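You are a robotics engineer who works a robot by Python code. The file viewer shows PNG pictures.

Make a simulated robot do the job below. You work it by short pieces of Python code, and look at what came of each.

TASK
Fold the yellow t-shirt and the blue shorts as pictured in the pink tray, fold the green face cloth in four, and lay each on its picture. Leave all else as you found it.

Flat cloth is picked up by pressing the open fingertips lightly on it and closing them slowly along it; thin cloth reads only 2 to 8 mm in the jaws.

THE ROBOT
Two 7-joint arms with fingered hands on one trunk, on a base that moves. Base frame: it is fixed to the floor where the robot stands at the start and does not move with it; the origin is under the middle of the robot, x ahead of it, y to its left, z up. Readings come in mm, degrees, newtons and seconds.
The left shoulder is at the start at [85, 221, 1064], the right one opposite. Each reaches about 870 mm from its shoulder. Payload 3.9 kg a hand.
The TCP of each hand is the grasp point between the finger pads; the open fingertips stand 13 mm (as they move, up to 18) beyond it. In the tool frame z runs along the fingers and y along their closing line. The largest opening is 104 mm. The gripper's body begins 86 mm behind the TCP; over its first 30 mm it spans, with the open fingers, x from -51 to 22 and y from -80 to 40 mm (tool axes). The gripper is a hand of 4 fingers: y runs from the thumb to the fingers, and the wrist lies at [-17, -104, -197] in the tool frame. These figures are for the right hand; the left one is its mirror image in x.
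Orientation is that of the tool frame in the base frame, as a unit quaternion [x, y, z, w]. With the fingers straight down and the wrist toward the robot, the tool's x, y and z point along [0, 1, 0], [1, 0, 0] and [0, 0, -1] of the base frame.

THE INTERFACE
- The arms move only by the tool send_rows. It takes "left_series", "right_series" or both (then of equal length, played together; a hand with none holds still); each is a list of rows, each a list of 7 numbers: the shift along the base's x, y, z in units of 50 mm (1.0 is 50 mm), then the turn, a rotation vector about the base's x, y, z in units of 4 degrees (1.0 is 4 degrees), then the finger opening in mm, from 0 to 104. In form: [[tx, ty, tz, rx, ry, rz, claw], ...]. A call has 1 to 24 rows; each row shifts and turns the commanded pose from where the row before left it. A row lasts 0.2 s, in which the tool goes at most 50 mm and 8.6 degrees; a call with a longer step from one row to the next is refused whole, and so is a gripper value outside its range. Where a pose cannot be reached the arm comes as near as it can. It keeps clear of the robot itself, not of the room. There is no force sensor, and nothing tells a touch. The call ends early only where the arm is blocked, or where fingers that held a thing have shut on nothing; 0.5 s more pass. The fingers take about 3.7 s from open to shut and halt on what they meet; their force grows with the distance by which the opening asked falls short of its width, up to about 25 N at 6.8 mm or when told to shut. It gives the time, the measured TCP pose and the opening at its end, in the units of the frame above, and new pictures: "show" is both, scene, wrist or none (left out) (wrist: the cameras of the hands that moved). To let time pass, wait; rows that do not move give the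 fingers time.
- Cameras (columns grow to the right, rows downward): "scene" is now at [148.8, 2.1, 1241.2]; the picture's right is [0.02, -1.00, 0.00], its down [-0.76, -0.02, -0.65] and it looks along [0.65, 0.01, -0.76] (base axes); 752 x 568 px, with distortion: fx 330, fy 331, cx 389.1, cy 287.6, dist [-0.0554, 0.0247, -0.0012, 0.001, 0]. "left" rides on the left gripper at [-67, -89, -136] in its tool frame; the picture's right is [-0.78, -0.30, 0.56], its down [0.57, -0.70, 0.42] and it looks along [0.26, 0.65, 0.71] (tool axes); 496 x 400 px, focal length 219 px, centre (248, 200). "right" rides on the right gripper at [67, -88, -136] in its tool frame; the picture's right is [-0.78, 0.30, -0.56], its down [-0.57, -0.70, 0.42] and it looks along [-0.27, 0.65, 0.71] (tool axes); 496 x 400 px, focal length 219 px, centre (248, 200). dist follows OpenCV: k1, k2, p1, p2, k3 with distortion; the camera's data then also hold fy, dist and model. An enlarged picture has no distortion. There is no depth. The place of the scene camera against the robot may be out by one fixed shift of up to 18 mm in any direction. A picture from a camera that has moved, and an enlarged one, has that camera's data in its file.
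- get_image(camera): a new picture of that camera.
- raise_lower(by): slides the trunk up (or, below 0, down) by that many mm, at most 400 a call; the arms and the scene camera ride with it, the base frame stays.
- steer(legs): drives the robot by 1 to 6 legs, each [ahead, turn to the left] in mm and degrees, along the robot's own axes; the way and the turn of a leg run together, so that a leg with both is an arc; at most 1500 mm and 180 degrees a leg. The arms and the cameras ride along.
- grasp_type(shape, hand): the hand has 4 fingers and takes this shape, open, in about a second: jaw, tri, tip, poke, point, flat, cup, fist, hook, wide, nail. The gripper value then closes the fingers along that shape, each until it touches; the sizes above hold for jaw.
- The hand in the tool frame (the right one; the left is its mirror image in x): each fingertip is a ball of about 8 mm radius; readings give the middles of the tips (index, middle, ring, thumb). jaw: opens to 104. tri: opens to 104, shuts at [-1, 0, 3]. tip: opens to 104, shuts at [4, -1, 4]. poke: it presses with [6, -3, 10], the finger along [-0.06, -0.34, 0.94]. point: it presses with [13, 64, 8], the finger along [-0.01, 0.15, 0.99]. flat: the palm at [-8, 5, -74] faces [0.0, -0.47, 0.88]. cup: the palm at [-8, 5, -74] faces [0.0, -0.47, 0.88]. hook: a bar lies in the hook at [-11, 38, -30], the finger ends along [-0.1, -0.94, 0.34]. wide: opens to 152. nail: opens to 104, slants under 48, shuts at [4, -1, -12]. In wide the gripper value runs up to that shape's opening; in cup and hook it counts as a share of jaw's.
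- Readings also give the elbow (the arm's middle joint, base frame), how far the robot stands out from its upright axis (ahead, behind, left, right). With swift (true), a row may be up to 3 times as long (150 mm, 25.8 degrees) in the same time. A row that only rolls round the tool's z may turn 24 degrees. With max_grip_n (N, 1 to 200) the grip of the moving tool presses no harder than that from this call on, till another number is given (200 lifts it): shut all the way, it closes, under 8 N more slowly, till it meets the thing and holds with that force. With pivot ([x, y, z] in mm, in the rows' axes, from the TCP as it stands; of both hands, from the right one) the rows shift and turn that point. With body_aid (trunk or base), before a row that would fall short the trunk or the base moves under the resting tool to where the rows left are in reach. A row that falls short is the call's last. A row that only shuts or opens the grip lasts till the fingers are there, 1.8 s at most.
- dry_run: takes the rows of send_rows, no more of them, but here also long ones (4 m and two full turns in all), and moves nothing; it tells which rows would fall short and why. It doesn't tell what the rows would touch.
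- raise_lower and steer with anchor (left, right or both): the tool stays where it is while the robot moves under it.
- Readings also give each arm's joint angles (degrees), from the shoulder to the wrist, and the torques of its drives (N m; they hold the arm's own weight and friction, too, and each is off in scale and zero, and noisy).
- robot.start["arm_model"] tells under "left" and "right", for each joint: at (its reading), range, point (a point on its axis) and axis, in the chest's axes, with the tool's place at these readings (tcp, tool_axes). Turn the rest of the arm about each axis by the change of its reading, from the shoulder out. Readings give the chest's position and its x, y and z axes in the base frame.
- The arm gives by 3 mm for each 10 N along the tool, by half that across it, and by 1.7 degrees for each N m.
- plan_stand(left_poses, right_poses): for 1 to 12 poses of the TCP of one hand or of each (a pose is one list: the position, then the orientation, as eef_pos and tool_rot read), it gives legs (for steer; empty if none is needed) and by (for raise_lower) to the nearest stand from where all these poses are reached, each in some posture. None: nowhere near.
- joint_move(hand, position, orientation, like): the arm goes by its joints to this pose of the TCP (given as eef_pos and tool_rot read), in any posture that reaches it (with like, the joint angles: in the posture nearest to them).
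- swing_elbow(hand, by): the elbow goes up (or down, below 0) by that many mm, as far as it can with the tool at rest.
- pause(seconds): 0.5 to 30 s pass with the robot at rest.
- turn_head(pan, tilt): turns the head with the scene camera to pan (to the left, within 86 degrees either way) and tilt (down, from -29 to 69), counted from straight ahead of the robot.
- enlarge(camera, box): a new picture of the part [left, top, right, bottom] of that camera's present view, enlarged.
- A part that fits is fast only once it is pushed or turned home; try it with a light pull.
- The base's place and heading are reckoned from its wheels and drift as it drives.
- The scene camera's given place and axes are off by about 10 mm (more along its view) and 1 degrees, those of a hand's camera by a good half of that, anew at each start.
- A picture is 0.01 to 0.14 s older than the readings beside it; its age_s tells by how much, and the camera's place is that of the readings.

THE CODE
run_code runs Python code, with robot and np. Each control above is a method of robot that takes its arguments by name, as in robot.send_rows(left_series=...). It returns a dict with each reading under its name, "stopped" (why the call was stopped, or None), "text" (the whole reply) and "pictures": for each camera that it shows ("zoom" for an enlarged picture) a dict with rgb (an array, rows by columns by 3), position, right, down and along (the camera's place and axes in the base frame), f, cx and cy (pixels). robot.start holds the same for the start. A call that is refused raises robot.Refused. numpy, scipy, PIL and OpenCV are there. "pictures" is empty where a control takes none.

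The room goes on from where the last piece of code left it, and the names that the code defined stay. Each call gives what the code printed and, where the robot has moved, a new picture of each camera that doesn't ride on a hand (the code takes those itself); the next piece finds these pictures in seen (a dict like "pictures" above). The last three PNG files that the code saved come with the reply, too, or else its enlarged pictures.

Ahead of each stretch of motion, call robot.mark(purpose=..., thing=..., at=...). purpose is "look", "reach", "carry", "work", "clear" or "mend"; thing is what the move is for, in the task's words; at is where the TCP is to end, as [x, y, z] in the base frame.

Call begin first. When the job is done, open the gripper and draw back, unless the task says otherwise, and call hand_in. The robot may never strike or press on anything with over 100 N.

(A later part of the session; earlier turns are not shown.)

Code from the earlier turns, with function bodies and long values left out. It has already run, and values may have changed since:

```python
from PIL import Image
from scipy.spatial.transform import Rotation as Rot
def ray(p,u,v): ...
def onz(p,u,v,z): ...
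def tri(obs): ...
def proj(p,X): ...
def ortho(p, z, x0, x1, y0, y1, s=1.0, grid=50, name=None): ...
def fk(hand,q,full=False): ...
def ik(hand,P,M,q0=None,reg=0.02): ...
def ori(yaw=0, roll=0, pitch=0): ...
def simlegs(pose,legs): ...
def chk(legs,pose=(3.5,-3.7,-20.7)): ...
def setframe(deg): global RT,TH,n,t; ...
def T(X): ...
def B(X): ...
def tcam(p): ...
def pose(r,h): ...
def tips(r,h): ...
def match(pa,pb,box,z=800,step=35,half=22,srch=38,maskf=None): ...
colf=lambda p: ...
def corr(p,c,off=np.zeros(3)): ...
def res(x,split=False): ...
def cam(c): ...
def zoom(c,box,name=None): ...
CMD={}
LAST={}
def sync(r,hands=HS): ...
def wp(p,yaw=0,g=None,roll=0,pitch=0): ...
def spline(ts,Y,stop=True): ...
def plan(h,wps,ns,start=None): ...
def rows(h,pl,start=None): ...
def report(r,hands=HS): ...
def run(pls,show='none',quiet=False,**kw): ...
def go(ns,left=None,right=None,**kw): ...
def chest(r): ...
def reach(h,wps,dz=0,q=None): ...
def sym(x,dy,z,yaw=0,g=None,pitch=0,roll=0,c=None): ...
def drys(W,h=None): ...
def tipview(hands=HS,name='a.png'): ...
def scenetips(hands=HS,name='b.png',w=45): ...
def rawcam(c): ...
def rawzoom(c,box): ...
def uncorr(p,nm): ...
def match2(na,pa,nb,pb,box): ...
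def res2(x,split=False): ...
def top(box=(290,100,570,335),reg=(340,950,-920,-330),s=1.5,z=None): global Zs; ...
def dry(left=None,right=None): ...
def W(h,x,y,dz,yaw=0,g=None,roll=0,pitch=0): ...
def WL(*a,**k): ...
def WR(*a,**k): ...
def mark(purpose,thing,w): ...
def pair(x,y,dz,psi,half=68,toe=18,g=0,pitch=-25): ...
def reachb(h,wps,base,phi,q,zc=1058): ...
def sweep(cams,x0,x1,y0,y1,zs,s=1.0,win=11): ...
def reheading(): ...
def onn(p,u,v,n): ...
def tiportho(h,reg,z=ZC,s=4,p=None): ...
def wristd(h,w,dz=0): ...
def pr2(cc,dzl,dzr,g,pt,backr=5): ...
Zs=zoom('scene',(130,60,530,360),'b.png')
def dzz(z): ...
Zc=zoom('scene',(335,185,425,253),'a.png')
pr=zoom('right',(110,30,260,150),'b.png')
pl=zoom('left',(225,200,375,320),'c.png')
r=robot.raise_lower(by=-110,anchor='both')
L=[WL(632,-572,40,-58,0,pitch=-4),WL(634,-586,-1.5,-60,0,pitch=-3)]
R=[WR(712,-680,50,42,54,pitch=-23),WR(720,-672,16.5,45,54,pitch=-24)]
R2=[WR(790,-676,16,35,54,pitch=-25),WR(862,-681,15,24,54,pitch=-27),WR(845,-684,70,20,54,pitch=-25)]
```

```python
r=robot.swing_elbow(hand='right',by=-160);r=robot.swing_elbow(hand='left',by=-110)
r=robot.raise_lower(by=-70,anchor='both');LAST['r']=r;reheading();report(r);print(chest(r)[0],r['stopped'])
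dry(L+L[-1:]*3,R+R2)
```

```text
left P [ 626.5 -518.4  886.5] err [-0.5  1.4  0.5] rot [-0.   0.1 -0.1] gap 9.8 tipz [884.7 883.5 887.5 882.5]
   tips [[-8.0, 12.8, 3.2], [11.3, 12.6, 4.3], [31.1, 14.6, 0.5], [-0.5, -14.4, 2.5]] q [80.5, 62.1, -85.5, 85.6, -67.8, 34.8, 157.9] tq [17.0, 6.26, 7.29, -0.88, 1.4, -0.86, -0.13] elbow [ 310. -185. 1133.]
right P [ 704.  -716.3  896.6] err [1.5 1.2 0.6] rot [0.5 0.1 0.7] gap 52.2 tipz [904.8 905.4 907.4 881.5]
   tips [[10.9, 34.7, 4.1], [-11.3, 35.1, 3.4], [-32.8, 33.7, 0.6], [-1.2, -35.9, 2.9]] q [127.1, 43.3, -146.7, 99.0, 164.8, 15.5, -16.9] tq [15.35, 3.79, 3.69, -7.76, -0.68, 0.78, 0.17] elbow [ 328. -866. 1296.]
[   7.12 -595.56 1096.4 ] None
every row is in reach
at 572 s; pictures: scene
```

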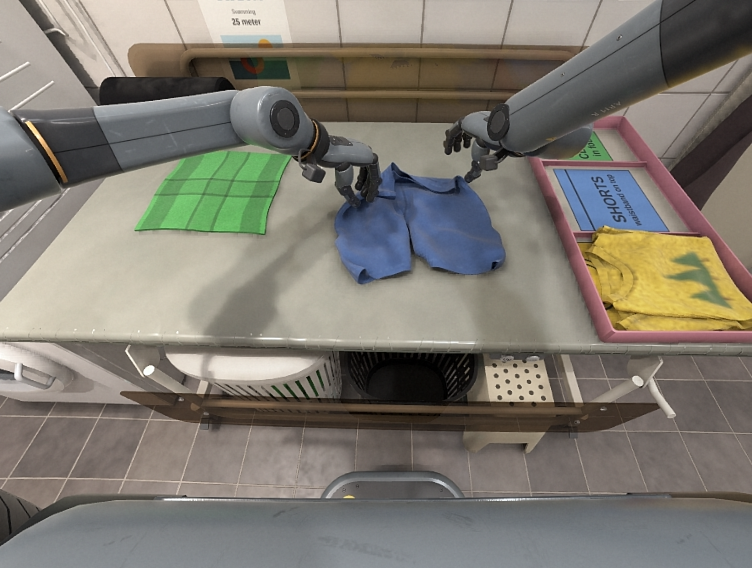

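```python
c_,A_=chest(LAST['r'])
def jm_check(h,w,seed):
    q1,ep,er=ik(h,A_.T@(w[0]-c_),A_.T@w[1],np.array(seed,float));q0=np.array(LAST['r'][h+'_joint angles'])
    print(h,'goal',q1.round(),round(ep,1),round(er,1),'elbow',(A_@fk(h,q1,True)[2][3]+c_).round())
    for s in np.linspace(0,1,7):
        f=fk(h,q0+(q1-q0)*s,True);print('   ',(A_@f[0]+c_).round(),'z-axis',(A_@f[1])[:,2].round(2))
    return q1
wl=WL(625,-530,75,-58,10,pitch=-4);wr=WR(712,-700,85,42,54,pitch=-23)
ql=jm_check('left',wl,[70,62,-70,90,100,-42,-15]);qr=jm_check('right',wr,[70,58,-65,90,95,-30,-10])
```

```text
left goal [ 75.  59. -72. 101.  92. -44.  -3.] 0.0 0.0 elbow [ 317. -192. 1112.]
    [ 627. -518.  888.] z-axis [ 0.07 -0.08 -0.99]
    [ 645. -580.  967.] z-axis [ 0.23 -0.36 -0.9 ]
    [ 684. -590. 1032.] z-axis [ 0.41 -0.48 -0.77]
    [ 726. -565. 1050.] z-axis [ 0.53 -0.42 -0.74]
    [ 742. -534. 1015.] z-axis [ 0.5  -0.27 -0.82]
    [ 711. -519.  949.] z-axis [ 0.3  -0.14 -0.94]
    [ 632. -530.  891.] z-axis [ 0.04 -0.06 -1.  ]
right goal [ 58.  63. -62.  98.  70. -25.  12.] 0.0 0.0 elbow [  300. -1019.  1062.]
    [ 704. -716.  897.] z-axis [ 0.31  0.16 -0.94]
    [ 666. -638.  855.] z-axis [ 0.14  0.28 -0.95]
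    [ 640. -587.  843.] z-axis [ 0.04  0.36 -0.93]
    [ 634. -566.  850.] z-axis [ 0.01  0.4  -0.91]
    [ 650. -578.  865.] z-axis [ 0.06  0.41 -0.91]
    [ 680. -623.  880.] z-axis [ 0.16  0.37 -0.92]
    [ 715. -702.  896.] z-axis [ 0.29  0.26 -0.92]
at 572 s; pictures: none, as the robot has not moved
```

```python
def jmove(h,w,like):
    r=robot.joint_move(hand=h,position=B(w[0]).tolist(),orientation=Rot.from_matrix(RT@w[1]).as_quat().tolist(),like=[float(x) for x in like]);LAST['r']=r;sync(r,(h,));report(r,(h,));return r
r=jmove('left',wl,ql)
r=go([5],None,[WR(712,-700,62,45,54,pitch=-20)])
r=robot.swing_elbow(hand='right',by=-150);LAST['r']=r;report(r,('right',))
```

```text
left P [ 632.  -529.2  891.4] err [0. 0. 0.] rot [0. 0. 0.] gap 9.8 tipz [889.  888.3 892.9 887.9]
   tips [[-8.0, 12.8, 3.2], [10.6, 12.2, 4.0], [31.1, 12.5, -0.5], [-0.5, -14.4, 2.5]] q [75.9, 59.0, -73.4, 101.0, 91.9, -43.5, -2.8] tq [18.39, 6.68, 7.38, -0.52, -1.0, 0.65, -0.04] elbow [ 317. -192. 1115.]
right P [ 715.5 -701.2  872.6] err [ 1.   1.2 -0.4] rot [0.6 0.3 0.8] gap 52.2 tipz [880.9 881.4 883.3 857.5]
   tips [[10.9, 34.7, 4.1], [-11.3, 35.1, 3.4], [-32.8, 33.7, 0.6], [-1.2, -35.9, 2.9]] q [94.4, 61.5, -106.6, 90.9, 128.1, -8.0, -22.8] tq [16.64, 6.73, 8.45, -3.82, -0.53, 0.63, 0.14] elbow [ 333. -975. 1180.]
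right P [ 715.8 -701.8  872.8] err [ 1.2  0.6 -0.2] rot [0.4 0.2 0.8] gap 52.2 tipz [881.  881.6 883.6 857.7]
   tips [[10.9, 34.7, 4.1], [-11.3, 35.1, 3.4], [-32.8, 33.7, 0.6], [-1.2, -35.9, 2.9]] q [55.0, 57.7, -55.4, 92.9, 79.7, -31.7, -2.7] tq [16.13, 8.38, 9.19, 1.82, -0.9, 0.84, 0.2] elbow [  307. -1007.  1039.]
at 579 s; pictures: scene
```

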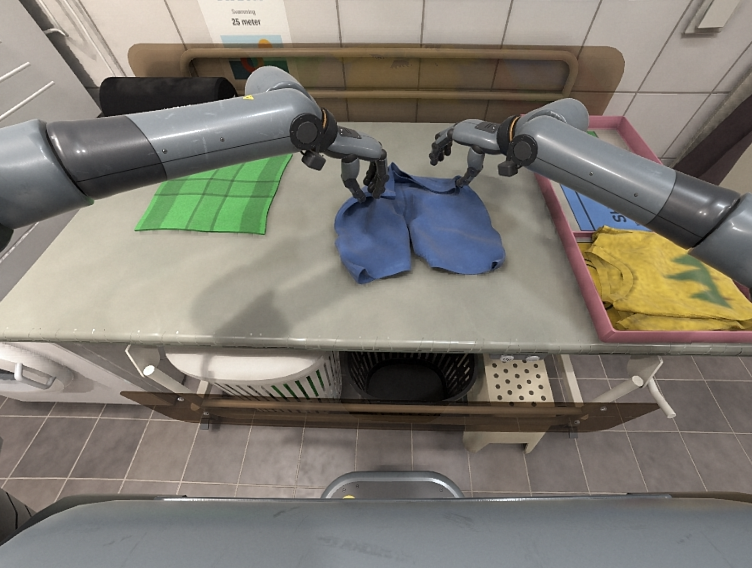

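```python
L=[WL(632,-574,36,-59,0,pitch=-4),WL(634,-586,-1.5,-60,0,pitch=-3)]
R=[WR(716,-682,42,45,54,pitch=-23),WR(720,-672,17,45,54,pitch=-24)]
mark('work','blue shorts: flatten the waistband',R2[1])
r=go([3,4],L,R)
tipview()
```

```text
left P [ 641.4 -586.7  818.5] err [ 0.4 -0.8  4. ] rot [-0.4 -0.3 -0.1] gap 0.0 tipz [814.  815.7 818.5 817.4]
   tips [[-6.4, 2.8, 4.7], [11.4, 2.5, 3.0], [29.4, 1.5, 0.1], [1.5, -1.9, 1.0]] q [74.3, 46.0, -79.0, 91.2, 86.2, -38.0, -2.2] tq [15.86, 5.33, 5.0, 0.57, -0.64, 0.3, -0.14] elbow [ 347. -240. 1080.]
right P [ 723.1 -674.2  828.2] err [0.6 0.2 0.2] rot [0.4 0.5 0.8] gap 52.2 tipz [838.7 839.2 841.  811. ]
   tips [[10.9, 34.7, 4.1], [-11.3, 35.1, 3.4], [-32.8, 33.7, 0.6], [-1.2, -35.9, 2.9]] q [51.8, 51.3, -57.3, 88.3, 74.3, -23.9, -2.8] tq [16.47, 8.49, 9.21, 2.92, -0.74, 0.73, 0.15] elbow [ 311. -987. 1008.]
at 582 s; pictures: scene, a.png
```

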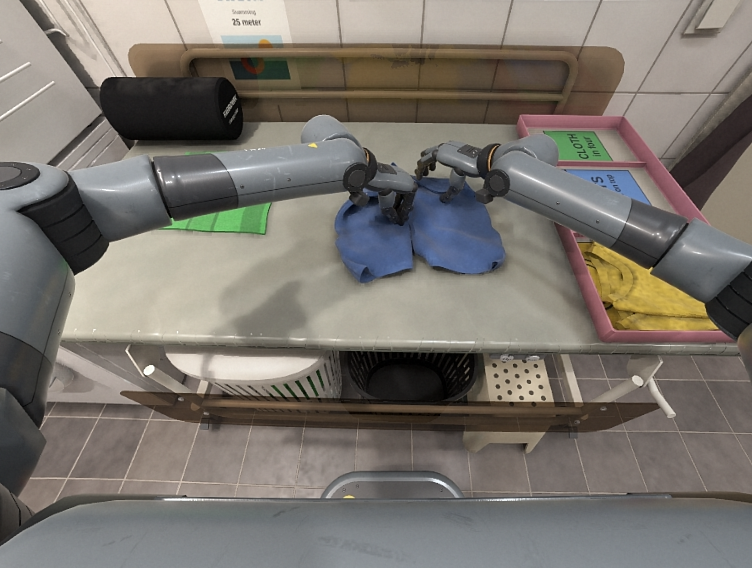

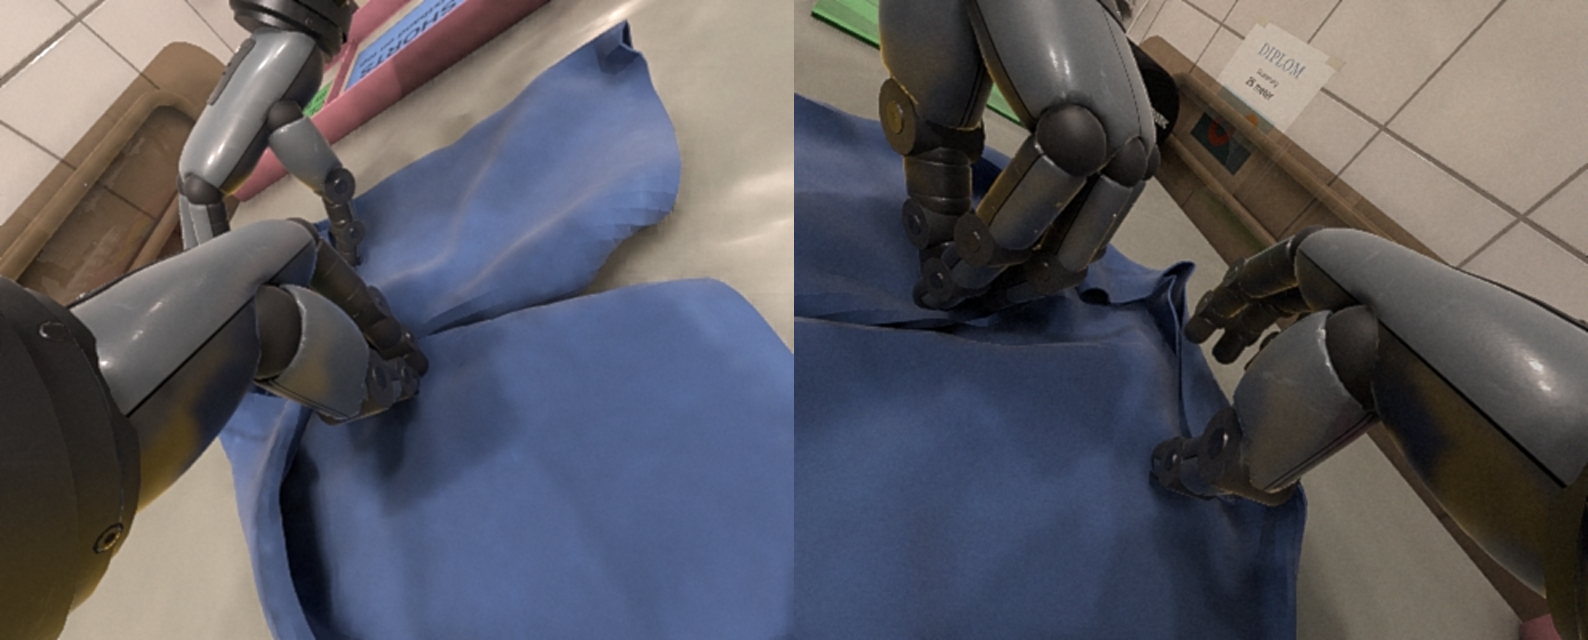

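```python
R2=[WR(790,-678,15,35,54,pitch=-25),WR(862,-684,14,24,54,pitch=-27),WR(840,-690,70,20,48,pitch=-24)]
if dry(None,R2):
    r=go([6,6,4],None,R2)
    tipview();top((280,130,560,345));
```

```text
every row is in reach
right P [ 844.1 -692.4  881.2] err [1.5 0.  0.2] rot [ 0.9 -0.2  1. ] gap 48.2 tipz [890.3 890.  894.  865.3]
   tips [[10.7, 31.7, 4.6], [-11.3, 31.5, 4.6], [-32.0, 32.1, 0.1], [0.5, -32.9, 2.5]] q [60.3, 32.9, -50.4, 61.5, 41.8, -31.5, 26.8] tq [18.74, 7.39, 6.83, 4.15, -0.93, 0.79, 0.13] elbow [ 358. -898. 1004.]
at 586 s; pictures: scene, a.png, b.png, o.png
```

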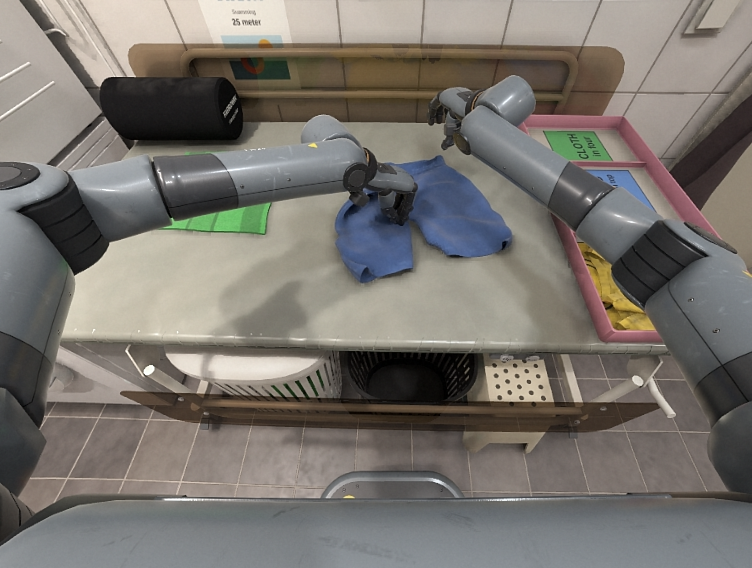

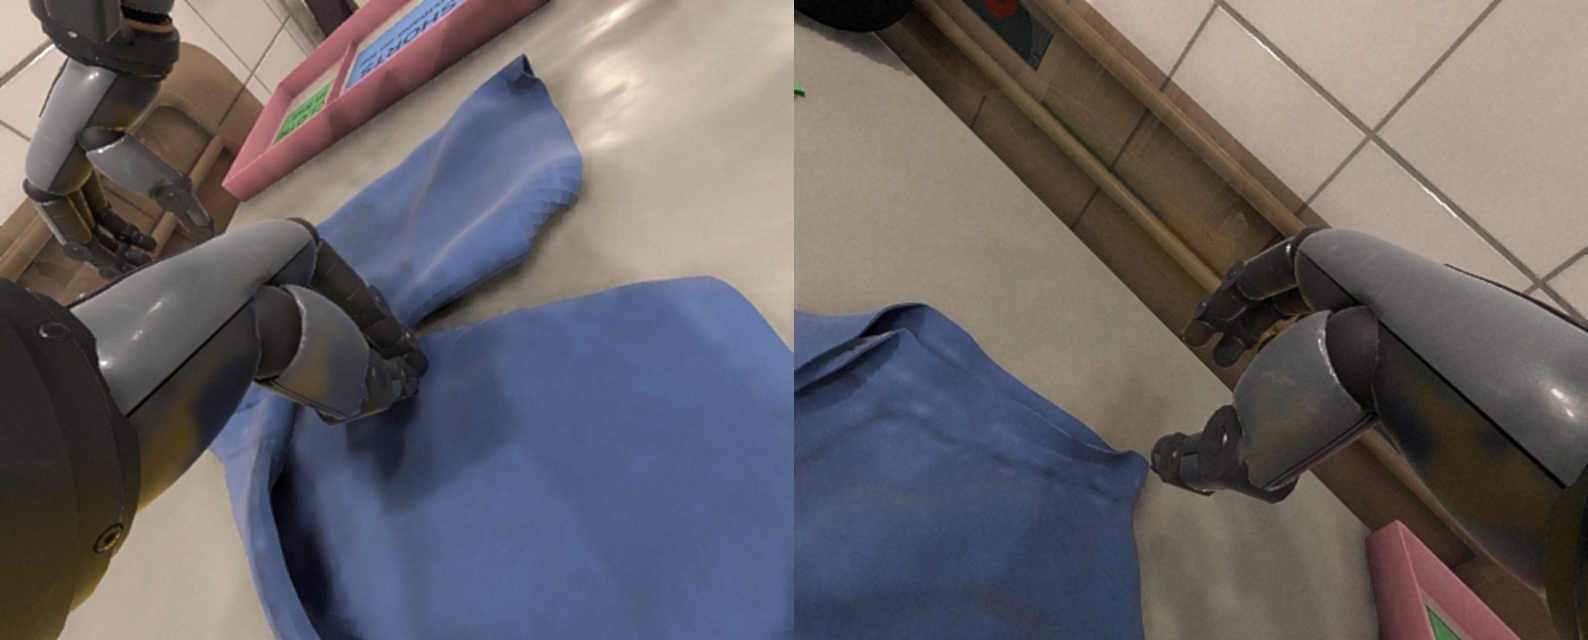

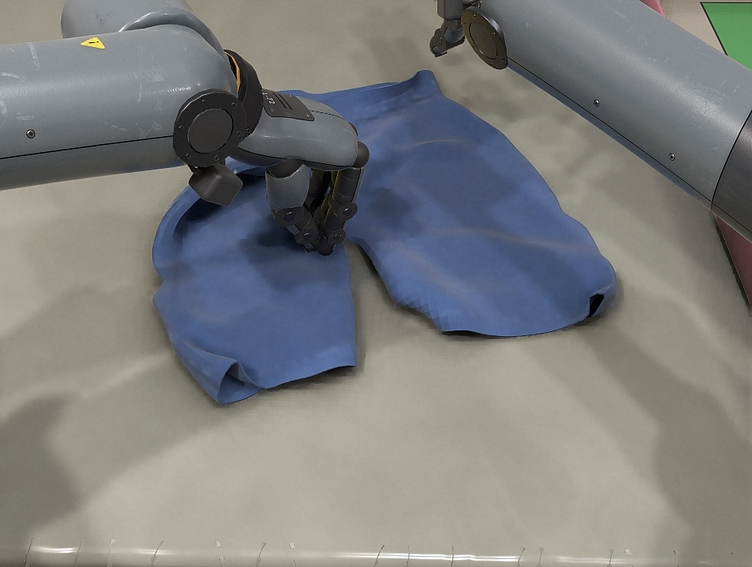

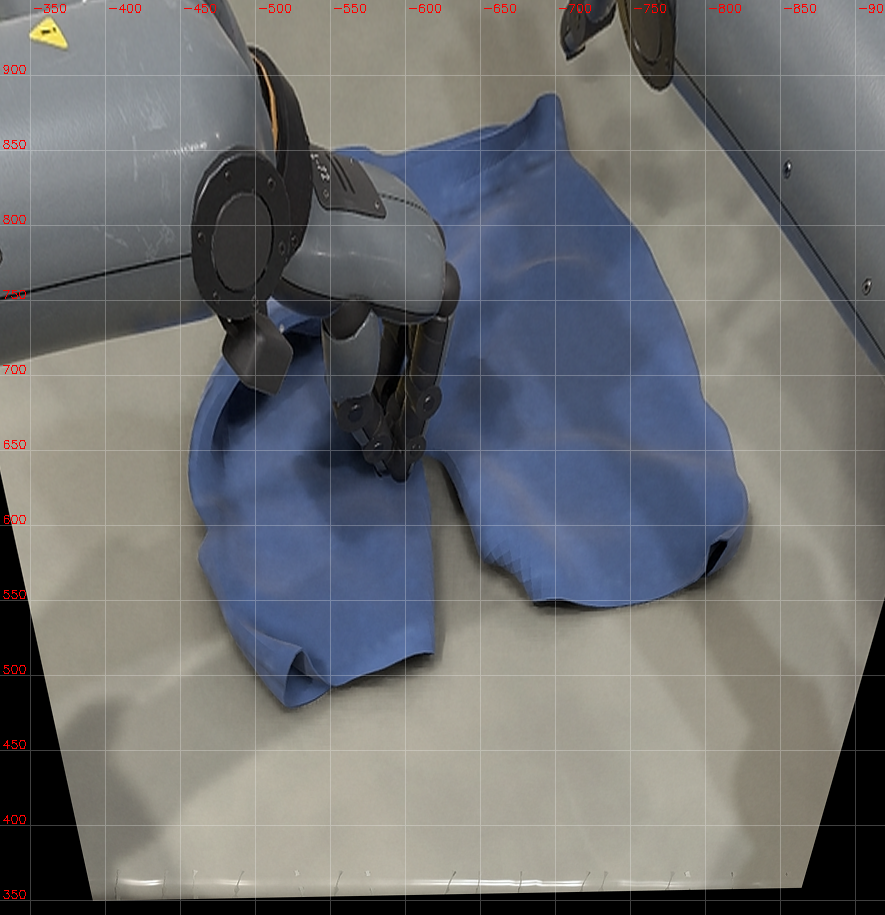

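```python
R=[WR(720,-740,70,40,20,pitch=-12),WR(606,-746,30,55,0,pitch=-4),WR(600,-745,-2,56,0,pitch=-3)]
mark('work','blue shorts: slide them nearer and square',WR(495,-730,0))
r=go([6,6,3],None,R)
r=go([12],[WL(567,-586,-0.5,-72,0,pitch=-3)],[WR(495,-731,-1.5,44,0,pitch=-3)])
tipview();top((280,130,560,345));
```

```text
right P [ 603.9 -747.2  809.9] err [1.4 0.2 0.9] rot [0.6 0.5 0.6] gap 0.0 tipz [806.4 807.3 809.5 808.6]
   tips [[7.7, 5.3, 3.9], [-10.6, 2.0, 2.6], [-29.0, 1.6, 0.1], [-1.2, -2.5, 1.1]] q [44.0, 65.4, -49.6, 106.5, 83.8, -48.4, -12.5] tq [11.85, 9.29, 7.99, 2.27, -0.63, 0.33, 0.14] elbow [  261. -1044.  1030.]
left P [ 574.8 -586.4  818.2] err [ 0.8 -0.5  2.7] rot [-0.3 -0.  -0. ] gap 0.0 tipz [814.4 815.3 818.1 817.5]
   tips [[-6.2, 3.9, 4.0], [11.4, 2.5, 3.0], [29.4, 1.5, 0.1], [1.1, -2.0, 0.6]] q [71.3, 52.4, -76.9, 103.5, 90.8, -40.0, -12.1] tq [14.97, 5.58, 5.37, 0.96, -0.44, -0.1, -0.07] elbow [ 329. -210. 1081.]
right P [ 499.3 -733.3  810.8] err [1.8 0.2 1.3] rot [0.7 0.6 0.7] gap 0.0 tipz [807.3 808.1 810.3 809.3]
   tips [[7.7, 5.3, 3.9], [-10.6, 2.0, 2.6], [-29.0, 1.6, 0.1], [-0.8, -1.6, 1.4]] q [29.2, 78.2, -48.3, 133.3, 55.1, -43.4, 24.4] tq [8.69, 9.33, 6.37, 2.77, -0.53, 0.12, 0.11] elbow [  194. -1084.  1046.]
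at 592 s; pictures: scene, a.png, b.png, o.png
```

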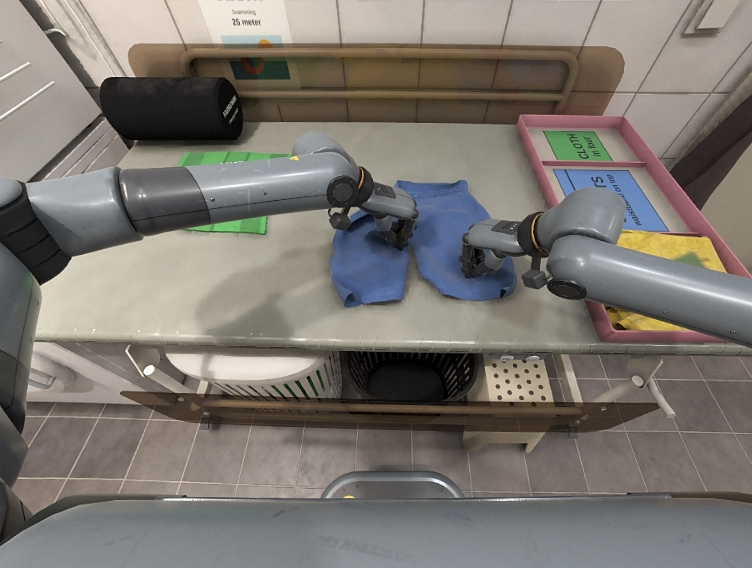

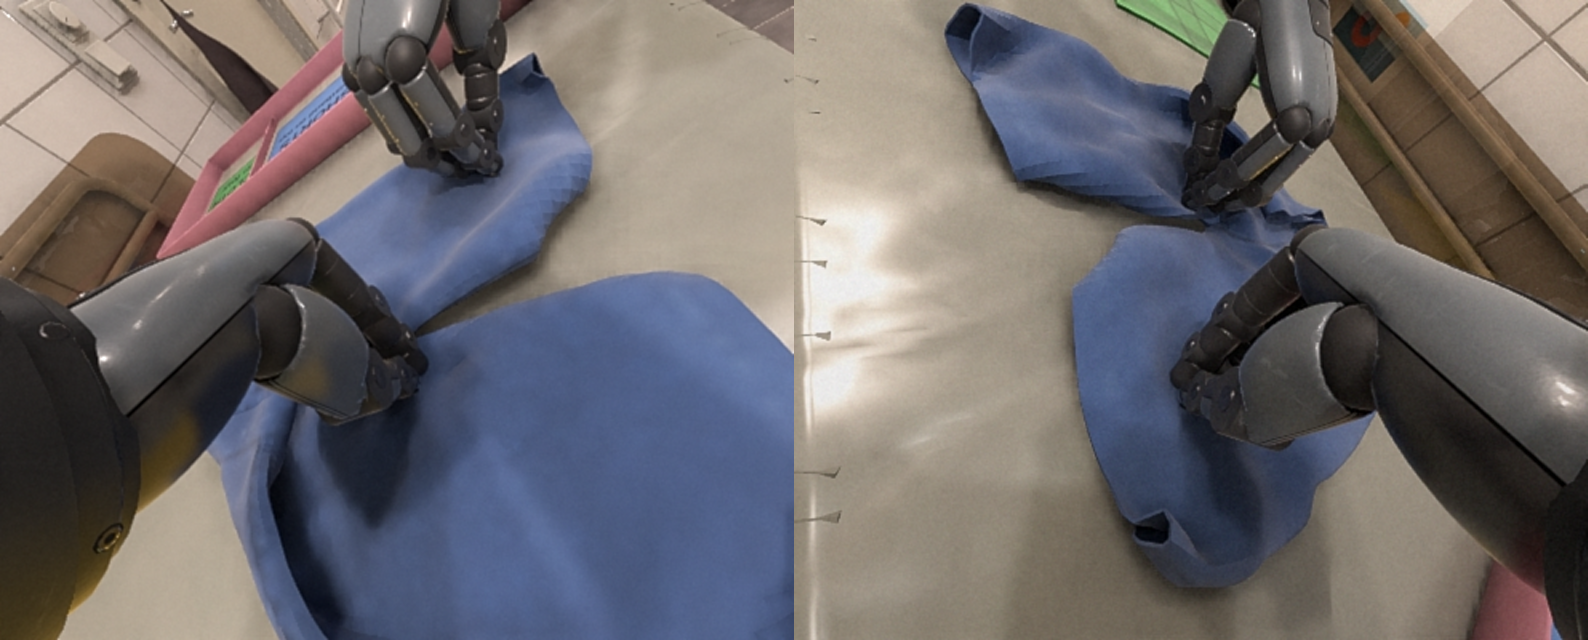

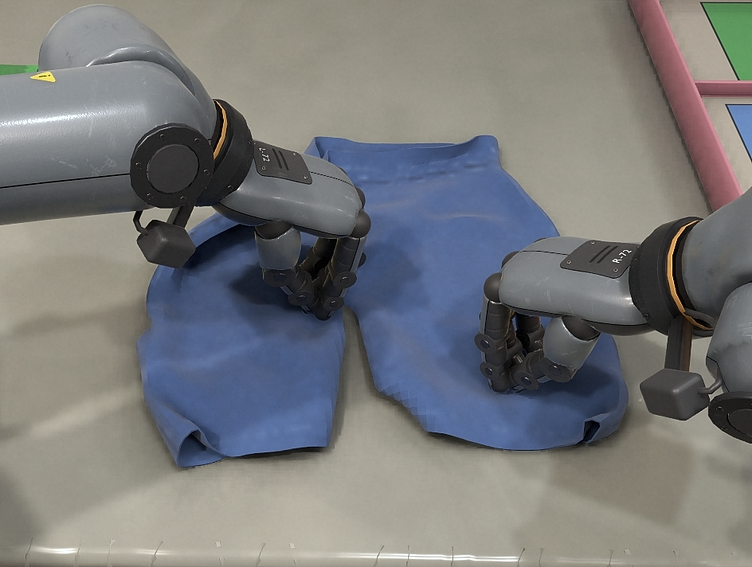

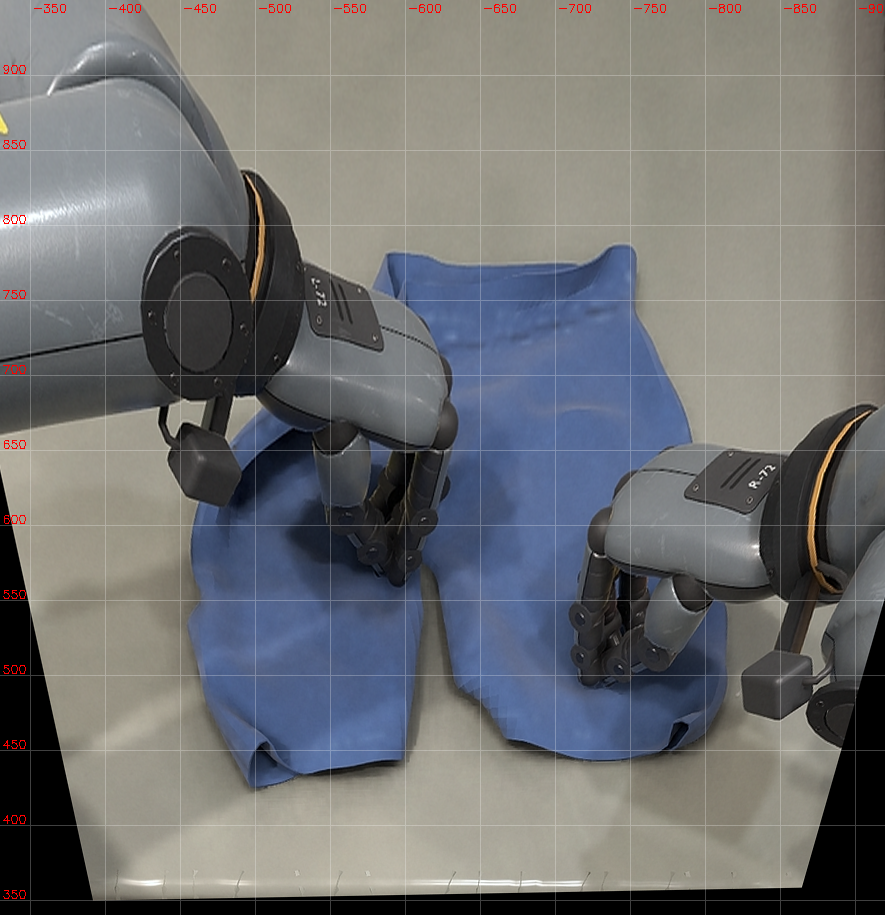

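```python
L=[WL(560,-578,40,-72,10,pitch=-3),WL(500,-510,65,-76,34,pitch=-3),WL(462,-485,55,-78,40,pitch=-3)]
R=[WR(500,-730,40,42,10,pitch=-3),WR(590,-690,80,30,34,pitch=-6),WR(665,-610,72,14,44,pitch=-8)]
if dry(L,R):
    mark('reach','blue shorts: left waist corner and left hem corner',WR(665,-565,10))
    r=go([3,4,5],L,R)
    tipview();top((280,130,560,345));
```

```text
every row is in reach
left P [ 468.3 -484.8  871.3] err [-0.7  0.   0.3] rot [-0.4  0.2  0. ] gap 37.1 tipz [869.1 868.5 873.4 867.4]
   tips [[-9.3, 28.0, 3.9], [10.0, 27.2, 4.4], [31.8, 28.3, -0.6], [0.1, -28.0, 2.3]] q [66.9, 82.1, -69.5, 130.1, 106.2, -42.4, -24.7] tq [12.39, 6.4, 6.57, -0.18, -0.72, 0.64, -0.12] elbow [ 224. -118. 1136.]
right P [ 669.4 -611.9  883.1] err [1.9 0.6 0.1] rot [0.7 0.1 0.6] gap 43.5 tipz [883.5 882.8 887.4 875.1]
   tips [[9.6, 29.0, 3.9], [-11.3, 28.9, 4.3], [-31.3, 29.4, -0.5], [-0.6, -31.2, 3.6]] q [56.5, 41.1, -56.6, 101.3, 33.3, -68.1, 57.1] tq [14.99, 5.74, 9.02, 3.93, -1.52, 0.42, 0.18] elbow [ 340. -939. 1001.]
at 595 s; pictures: scene, a.png, b.png, o.png
```

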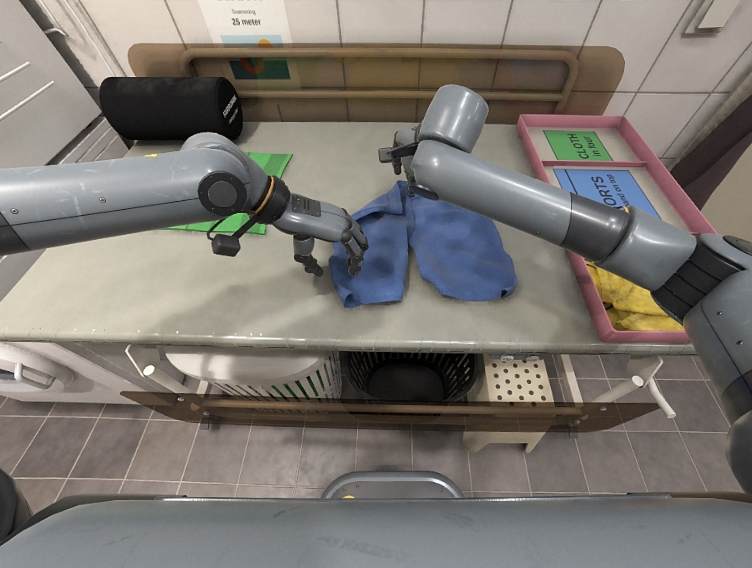

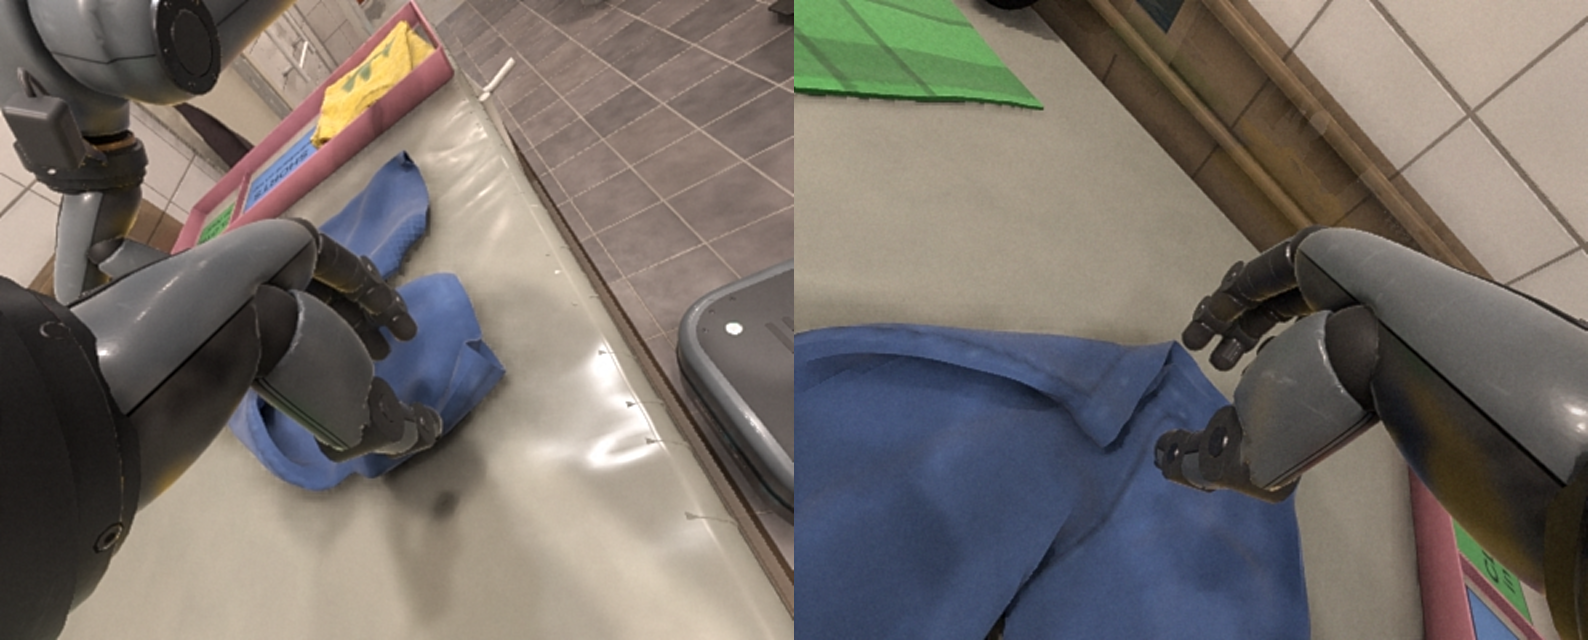

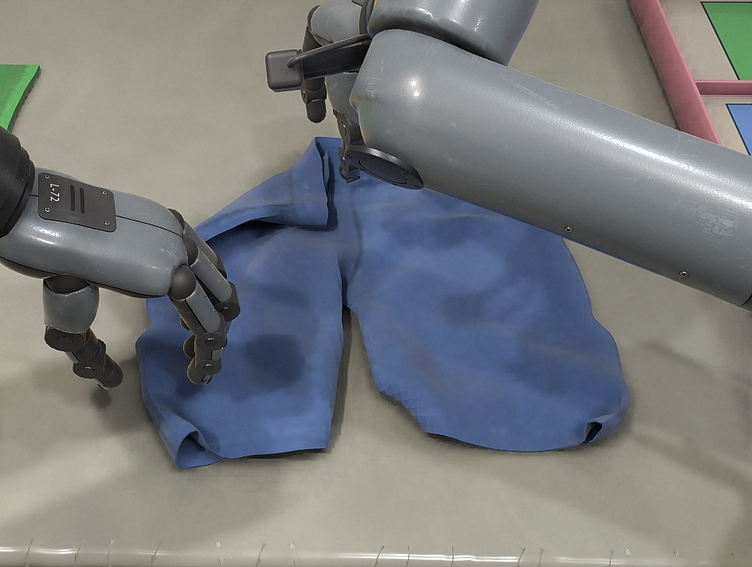

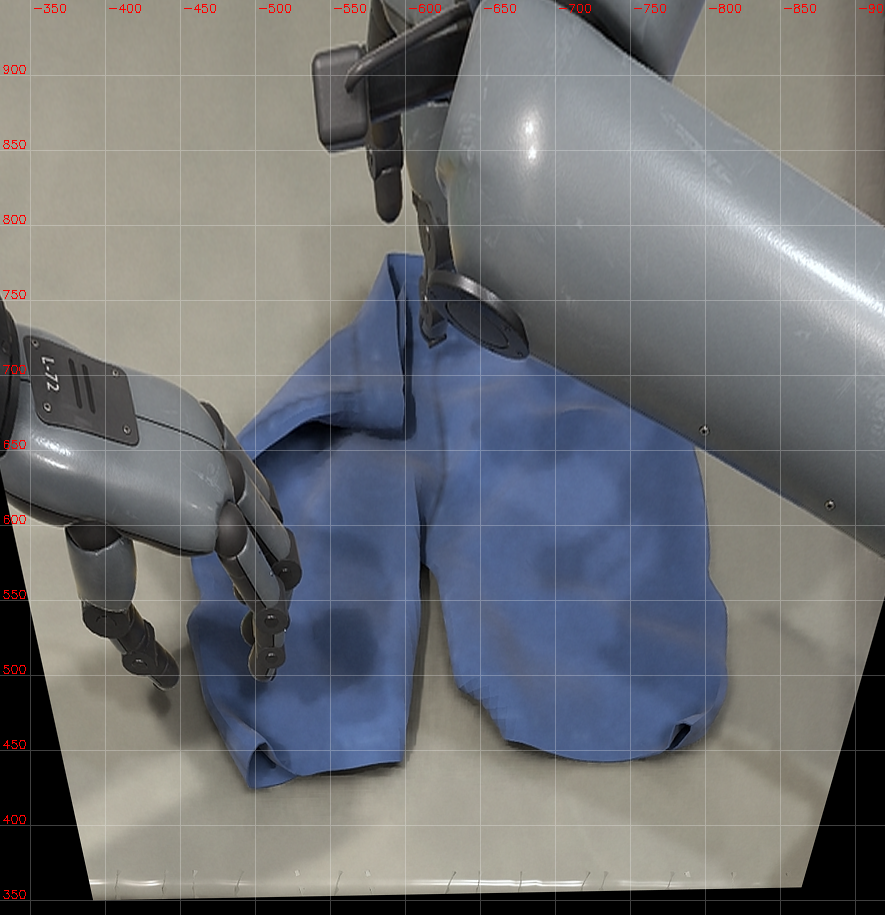

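```python
pr=zoom('right',(130,195,260,300),'a.png');Zc=zoom('scene',(345,170,425,230),'b.png');pl=LAST['left']
print(tri([(Zs,177,468),(pl,505/1.6,372/1.6)]),tri([(Zs,196,434),(pl,480/1.6,338/1.6)]),tri([(Zs,328,447),(pl,452/1.6,275/1.6)]))
Image.fromarray(np.hstack([tiportho('left',(400,560,-580,-420),z=808),tiportho('right',(610,770,-660,-500),z=812)])).save('o.png')
```

```text
(array([ 422.88, -498.38,  809.49]), [2.6, 2.6]) (array([ 427.04, -511.82,  838.67]), [1.1, 1.1]) (array([ 441.34, -598.52,  806.78]), [0.7, 0.7])
at 595 s; pictures: a.png, b.png, o.png
```

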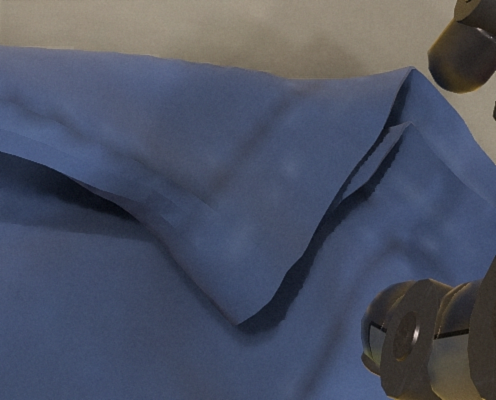

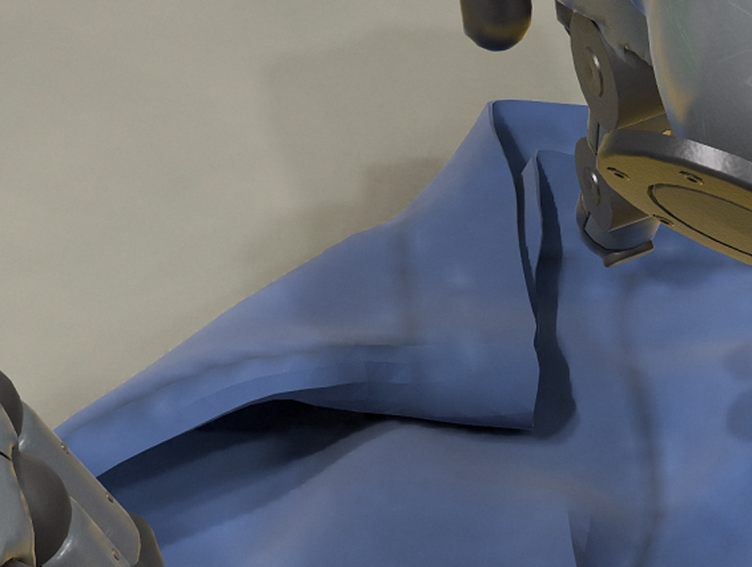

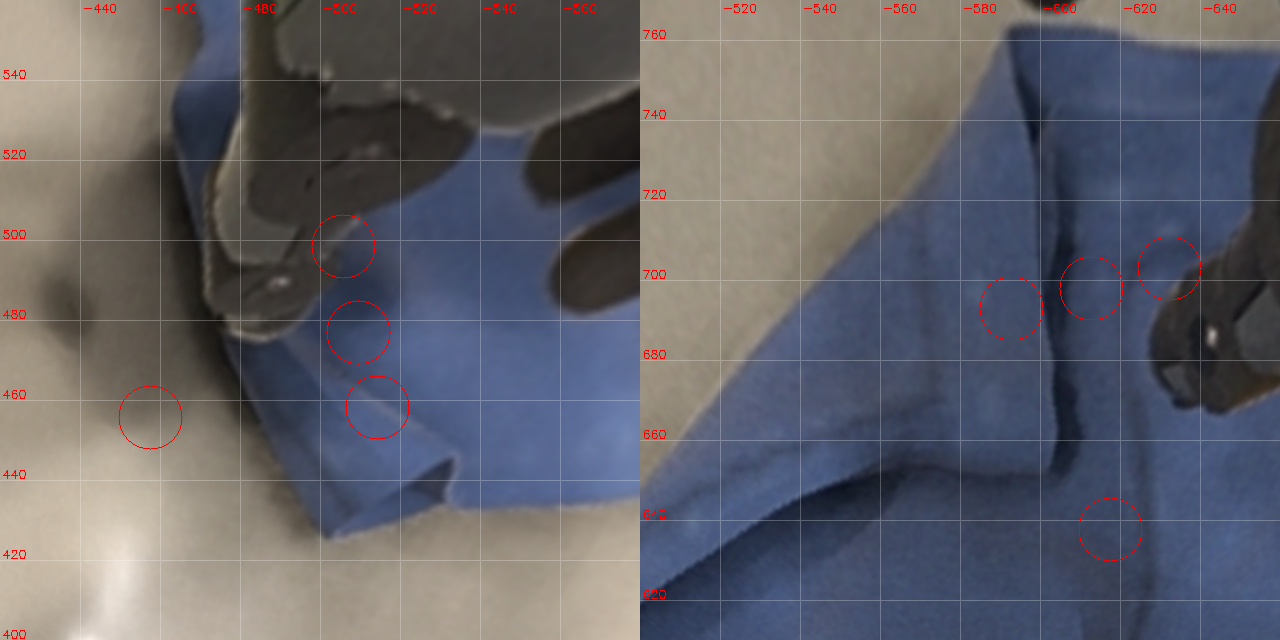

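```python
L=[WL(449,-496,32,-70,42,pitch=-3),WL(452,-500,-3.5,-68,40,pitch=-2)]
R=[WR(665,-580,40,4,34,pitch=-4),WR(665,-574,5.5,2,32,pitch=-3)]
if dry(L,R):
    r=go([4,4],L,R);tipview(name='c.png')
    r=go([10,3],[WL(454,-505,-3.5,-68,0,pitch=-2)]*2,[WR(654,-574,4,2,0,pitch=-3)]*2)
    tipview()
```

```text
every row is in reach
left P [ 458.6 -500.7  816.5] err [-0.4 -0.9  4. ] rot [-0.2  0.1 -0.3] gap 40.3 tipz [813.  813.8 817.4 812.7]
   tips [[-8.2, 26.7, 4.5], [11.1, 28.6, 3.7], [32.1, 29.5, 0.1], [0.2, -30.1, 2.7]] q [61.7, 78.5, -77.2, 133.7, 77.5, -35.0, 0.7] tq [9.44, 5.87, 3.66, 0.92, -0.63, 0.02, -0.15] elbow [ 230. -120. 1108.]
right P [ 668.7 -576.5  817. ] err [ 1.1 -0.1  0.5] rot [ 0.8 -0.3  0.8] gap 33.2 tipz [814.4 814.2 818.5 812.4]
   tips [[9.5, 24.5, 4.2], [-11.0, 24.9, 4.1], [-31.4, 25.4, -0.5], [0.3, -24.7, 3.2]] q [57.5, 29.7, -62.8, 89.6, 27.0, -73.5, 69.9] tq [15.55, 3.69, 8.15, 4.39, -1.41, 0.18, 0.15] elbow [ 352. -886.  979.]
left P [ 461.2 -505.8  816. ] err [ 0.2 -1.   3.5] rot [-0.4  0.1 -0.2] gap 3.4 tipz [812.  812.2 815.6 814.8]
   tips [[-6.4, 8.0, 4.4], [11.4, 7.0, 4.0], [30.1, 3.4, 0.4], [0.5, -4.8, 1.0]] q [61.7, 77.4, -77.2, 133.2, 76.8, -35.0, 1.4] tq [9.9, 6.15, 4.09, 1.0, -0.67, -0.05, -0.22] elbow [ 235. -122. 1105.]
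right P [ 658.6 -575.9  815.5] err [2.1 0.5 0.5] rot [ 0.8 -0.3  0.8] gap 3.4 tipz [812.7 812.8 815.3 815.2]
   tips [[8.1, 8.3, 3.4], [-10.8, 8.8, 3.1], [-30.2, 4.1, 0.0], [0.2, -3.9, 0.1]] q [56.5, 30.3, -62.9, 92.0, 26.2, -74.7, 70.8] tq [15.58, 3.25, 7.99, 4.21, -1.44, 0.11, 0.18] elbow [ 348. -890.  976.]
at 600 s; pictures: scene, c.png, a.png
```

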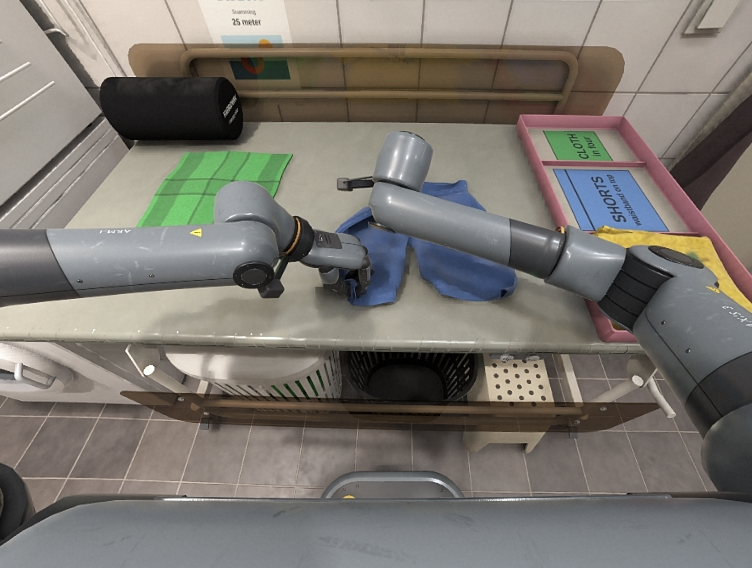

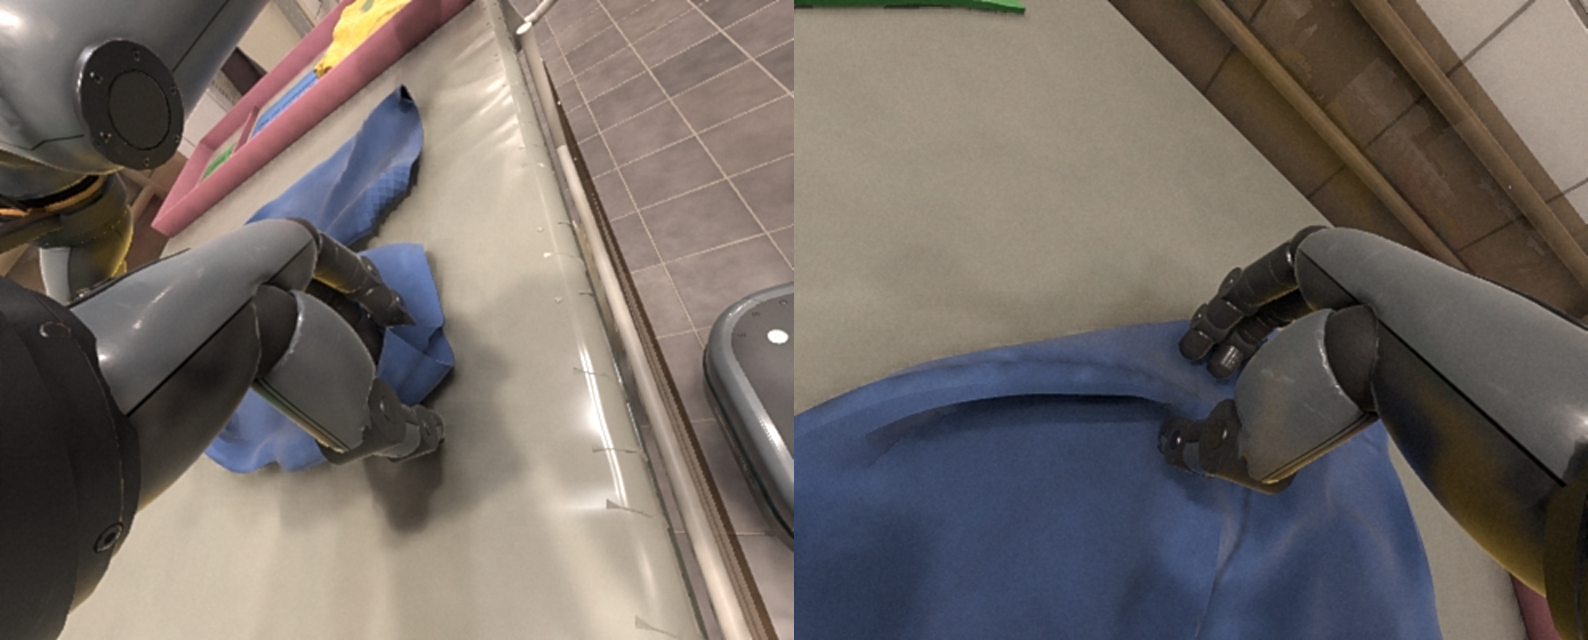

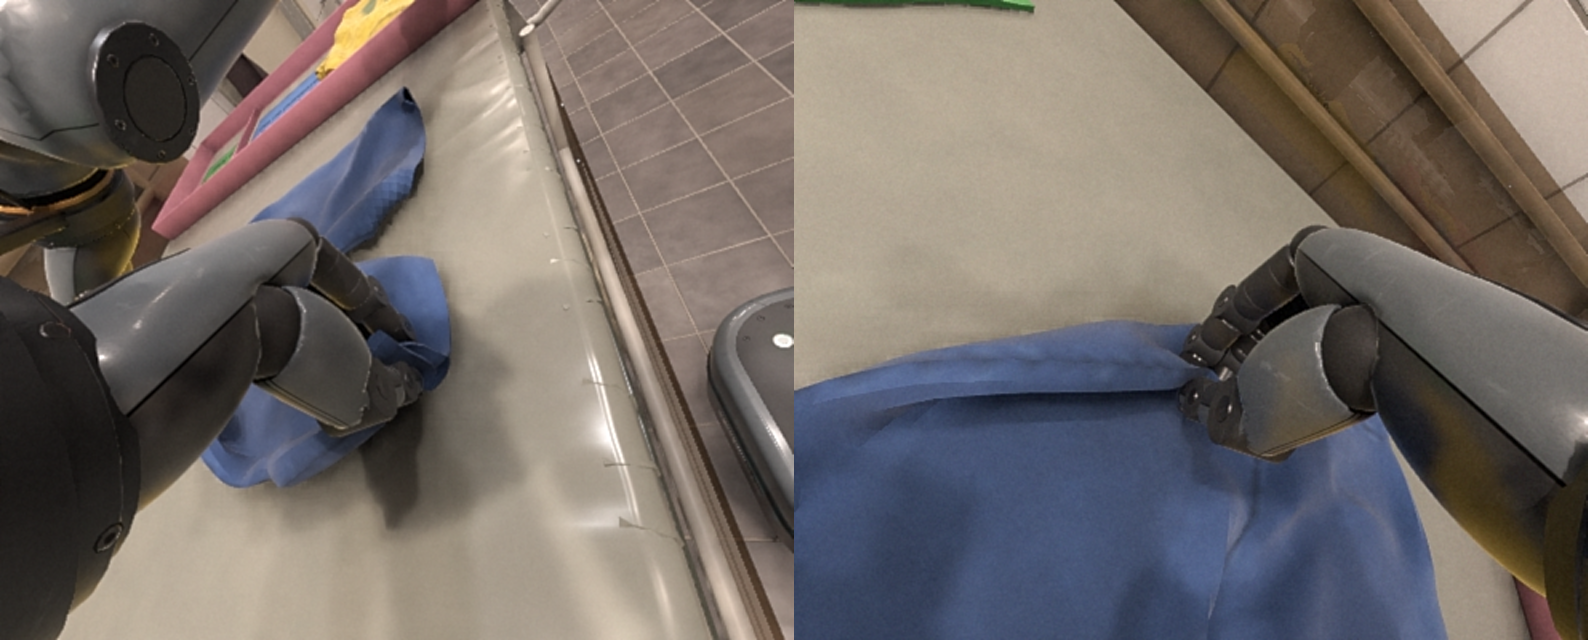

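```python
print(CMD)
top((280,130,560,345),(380,900,-900,-330),1.6,802.5)
tipview(['left','right'],'a.png')
```

```text
{'left': (array([ 461.  , -504.83,  812.5 ]), array([[ 0.93,  0.37,  0.01],
       [ 0.37, -0.93, -0.03],
       [ 0.  ,  0.03, -1.  ]]), 0.0), 'right': (array([ 656.56, -576.44,  815.  ]), array([[-0.03,  1.  ,  0.05],
       [ 1.  ,  0.03,  0.  ],
       [ 0.  ,  0.05, -1.  ]]), 0.0)}
at 600 s; pictures: b.png, o.png, a.png
```

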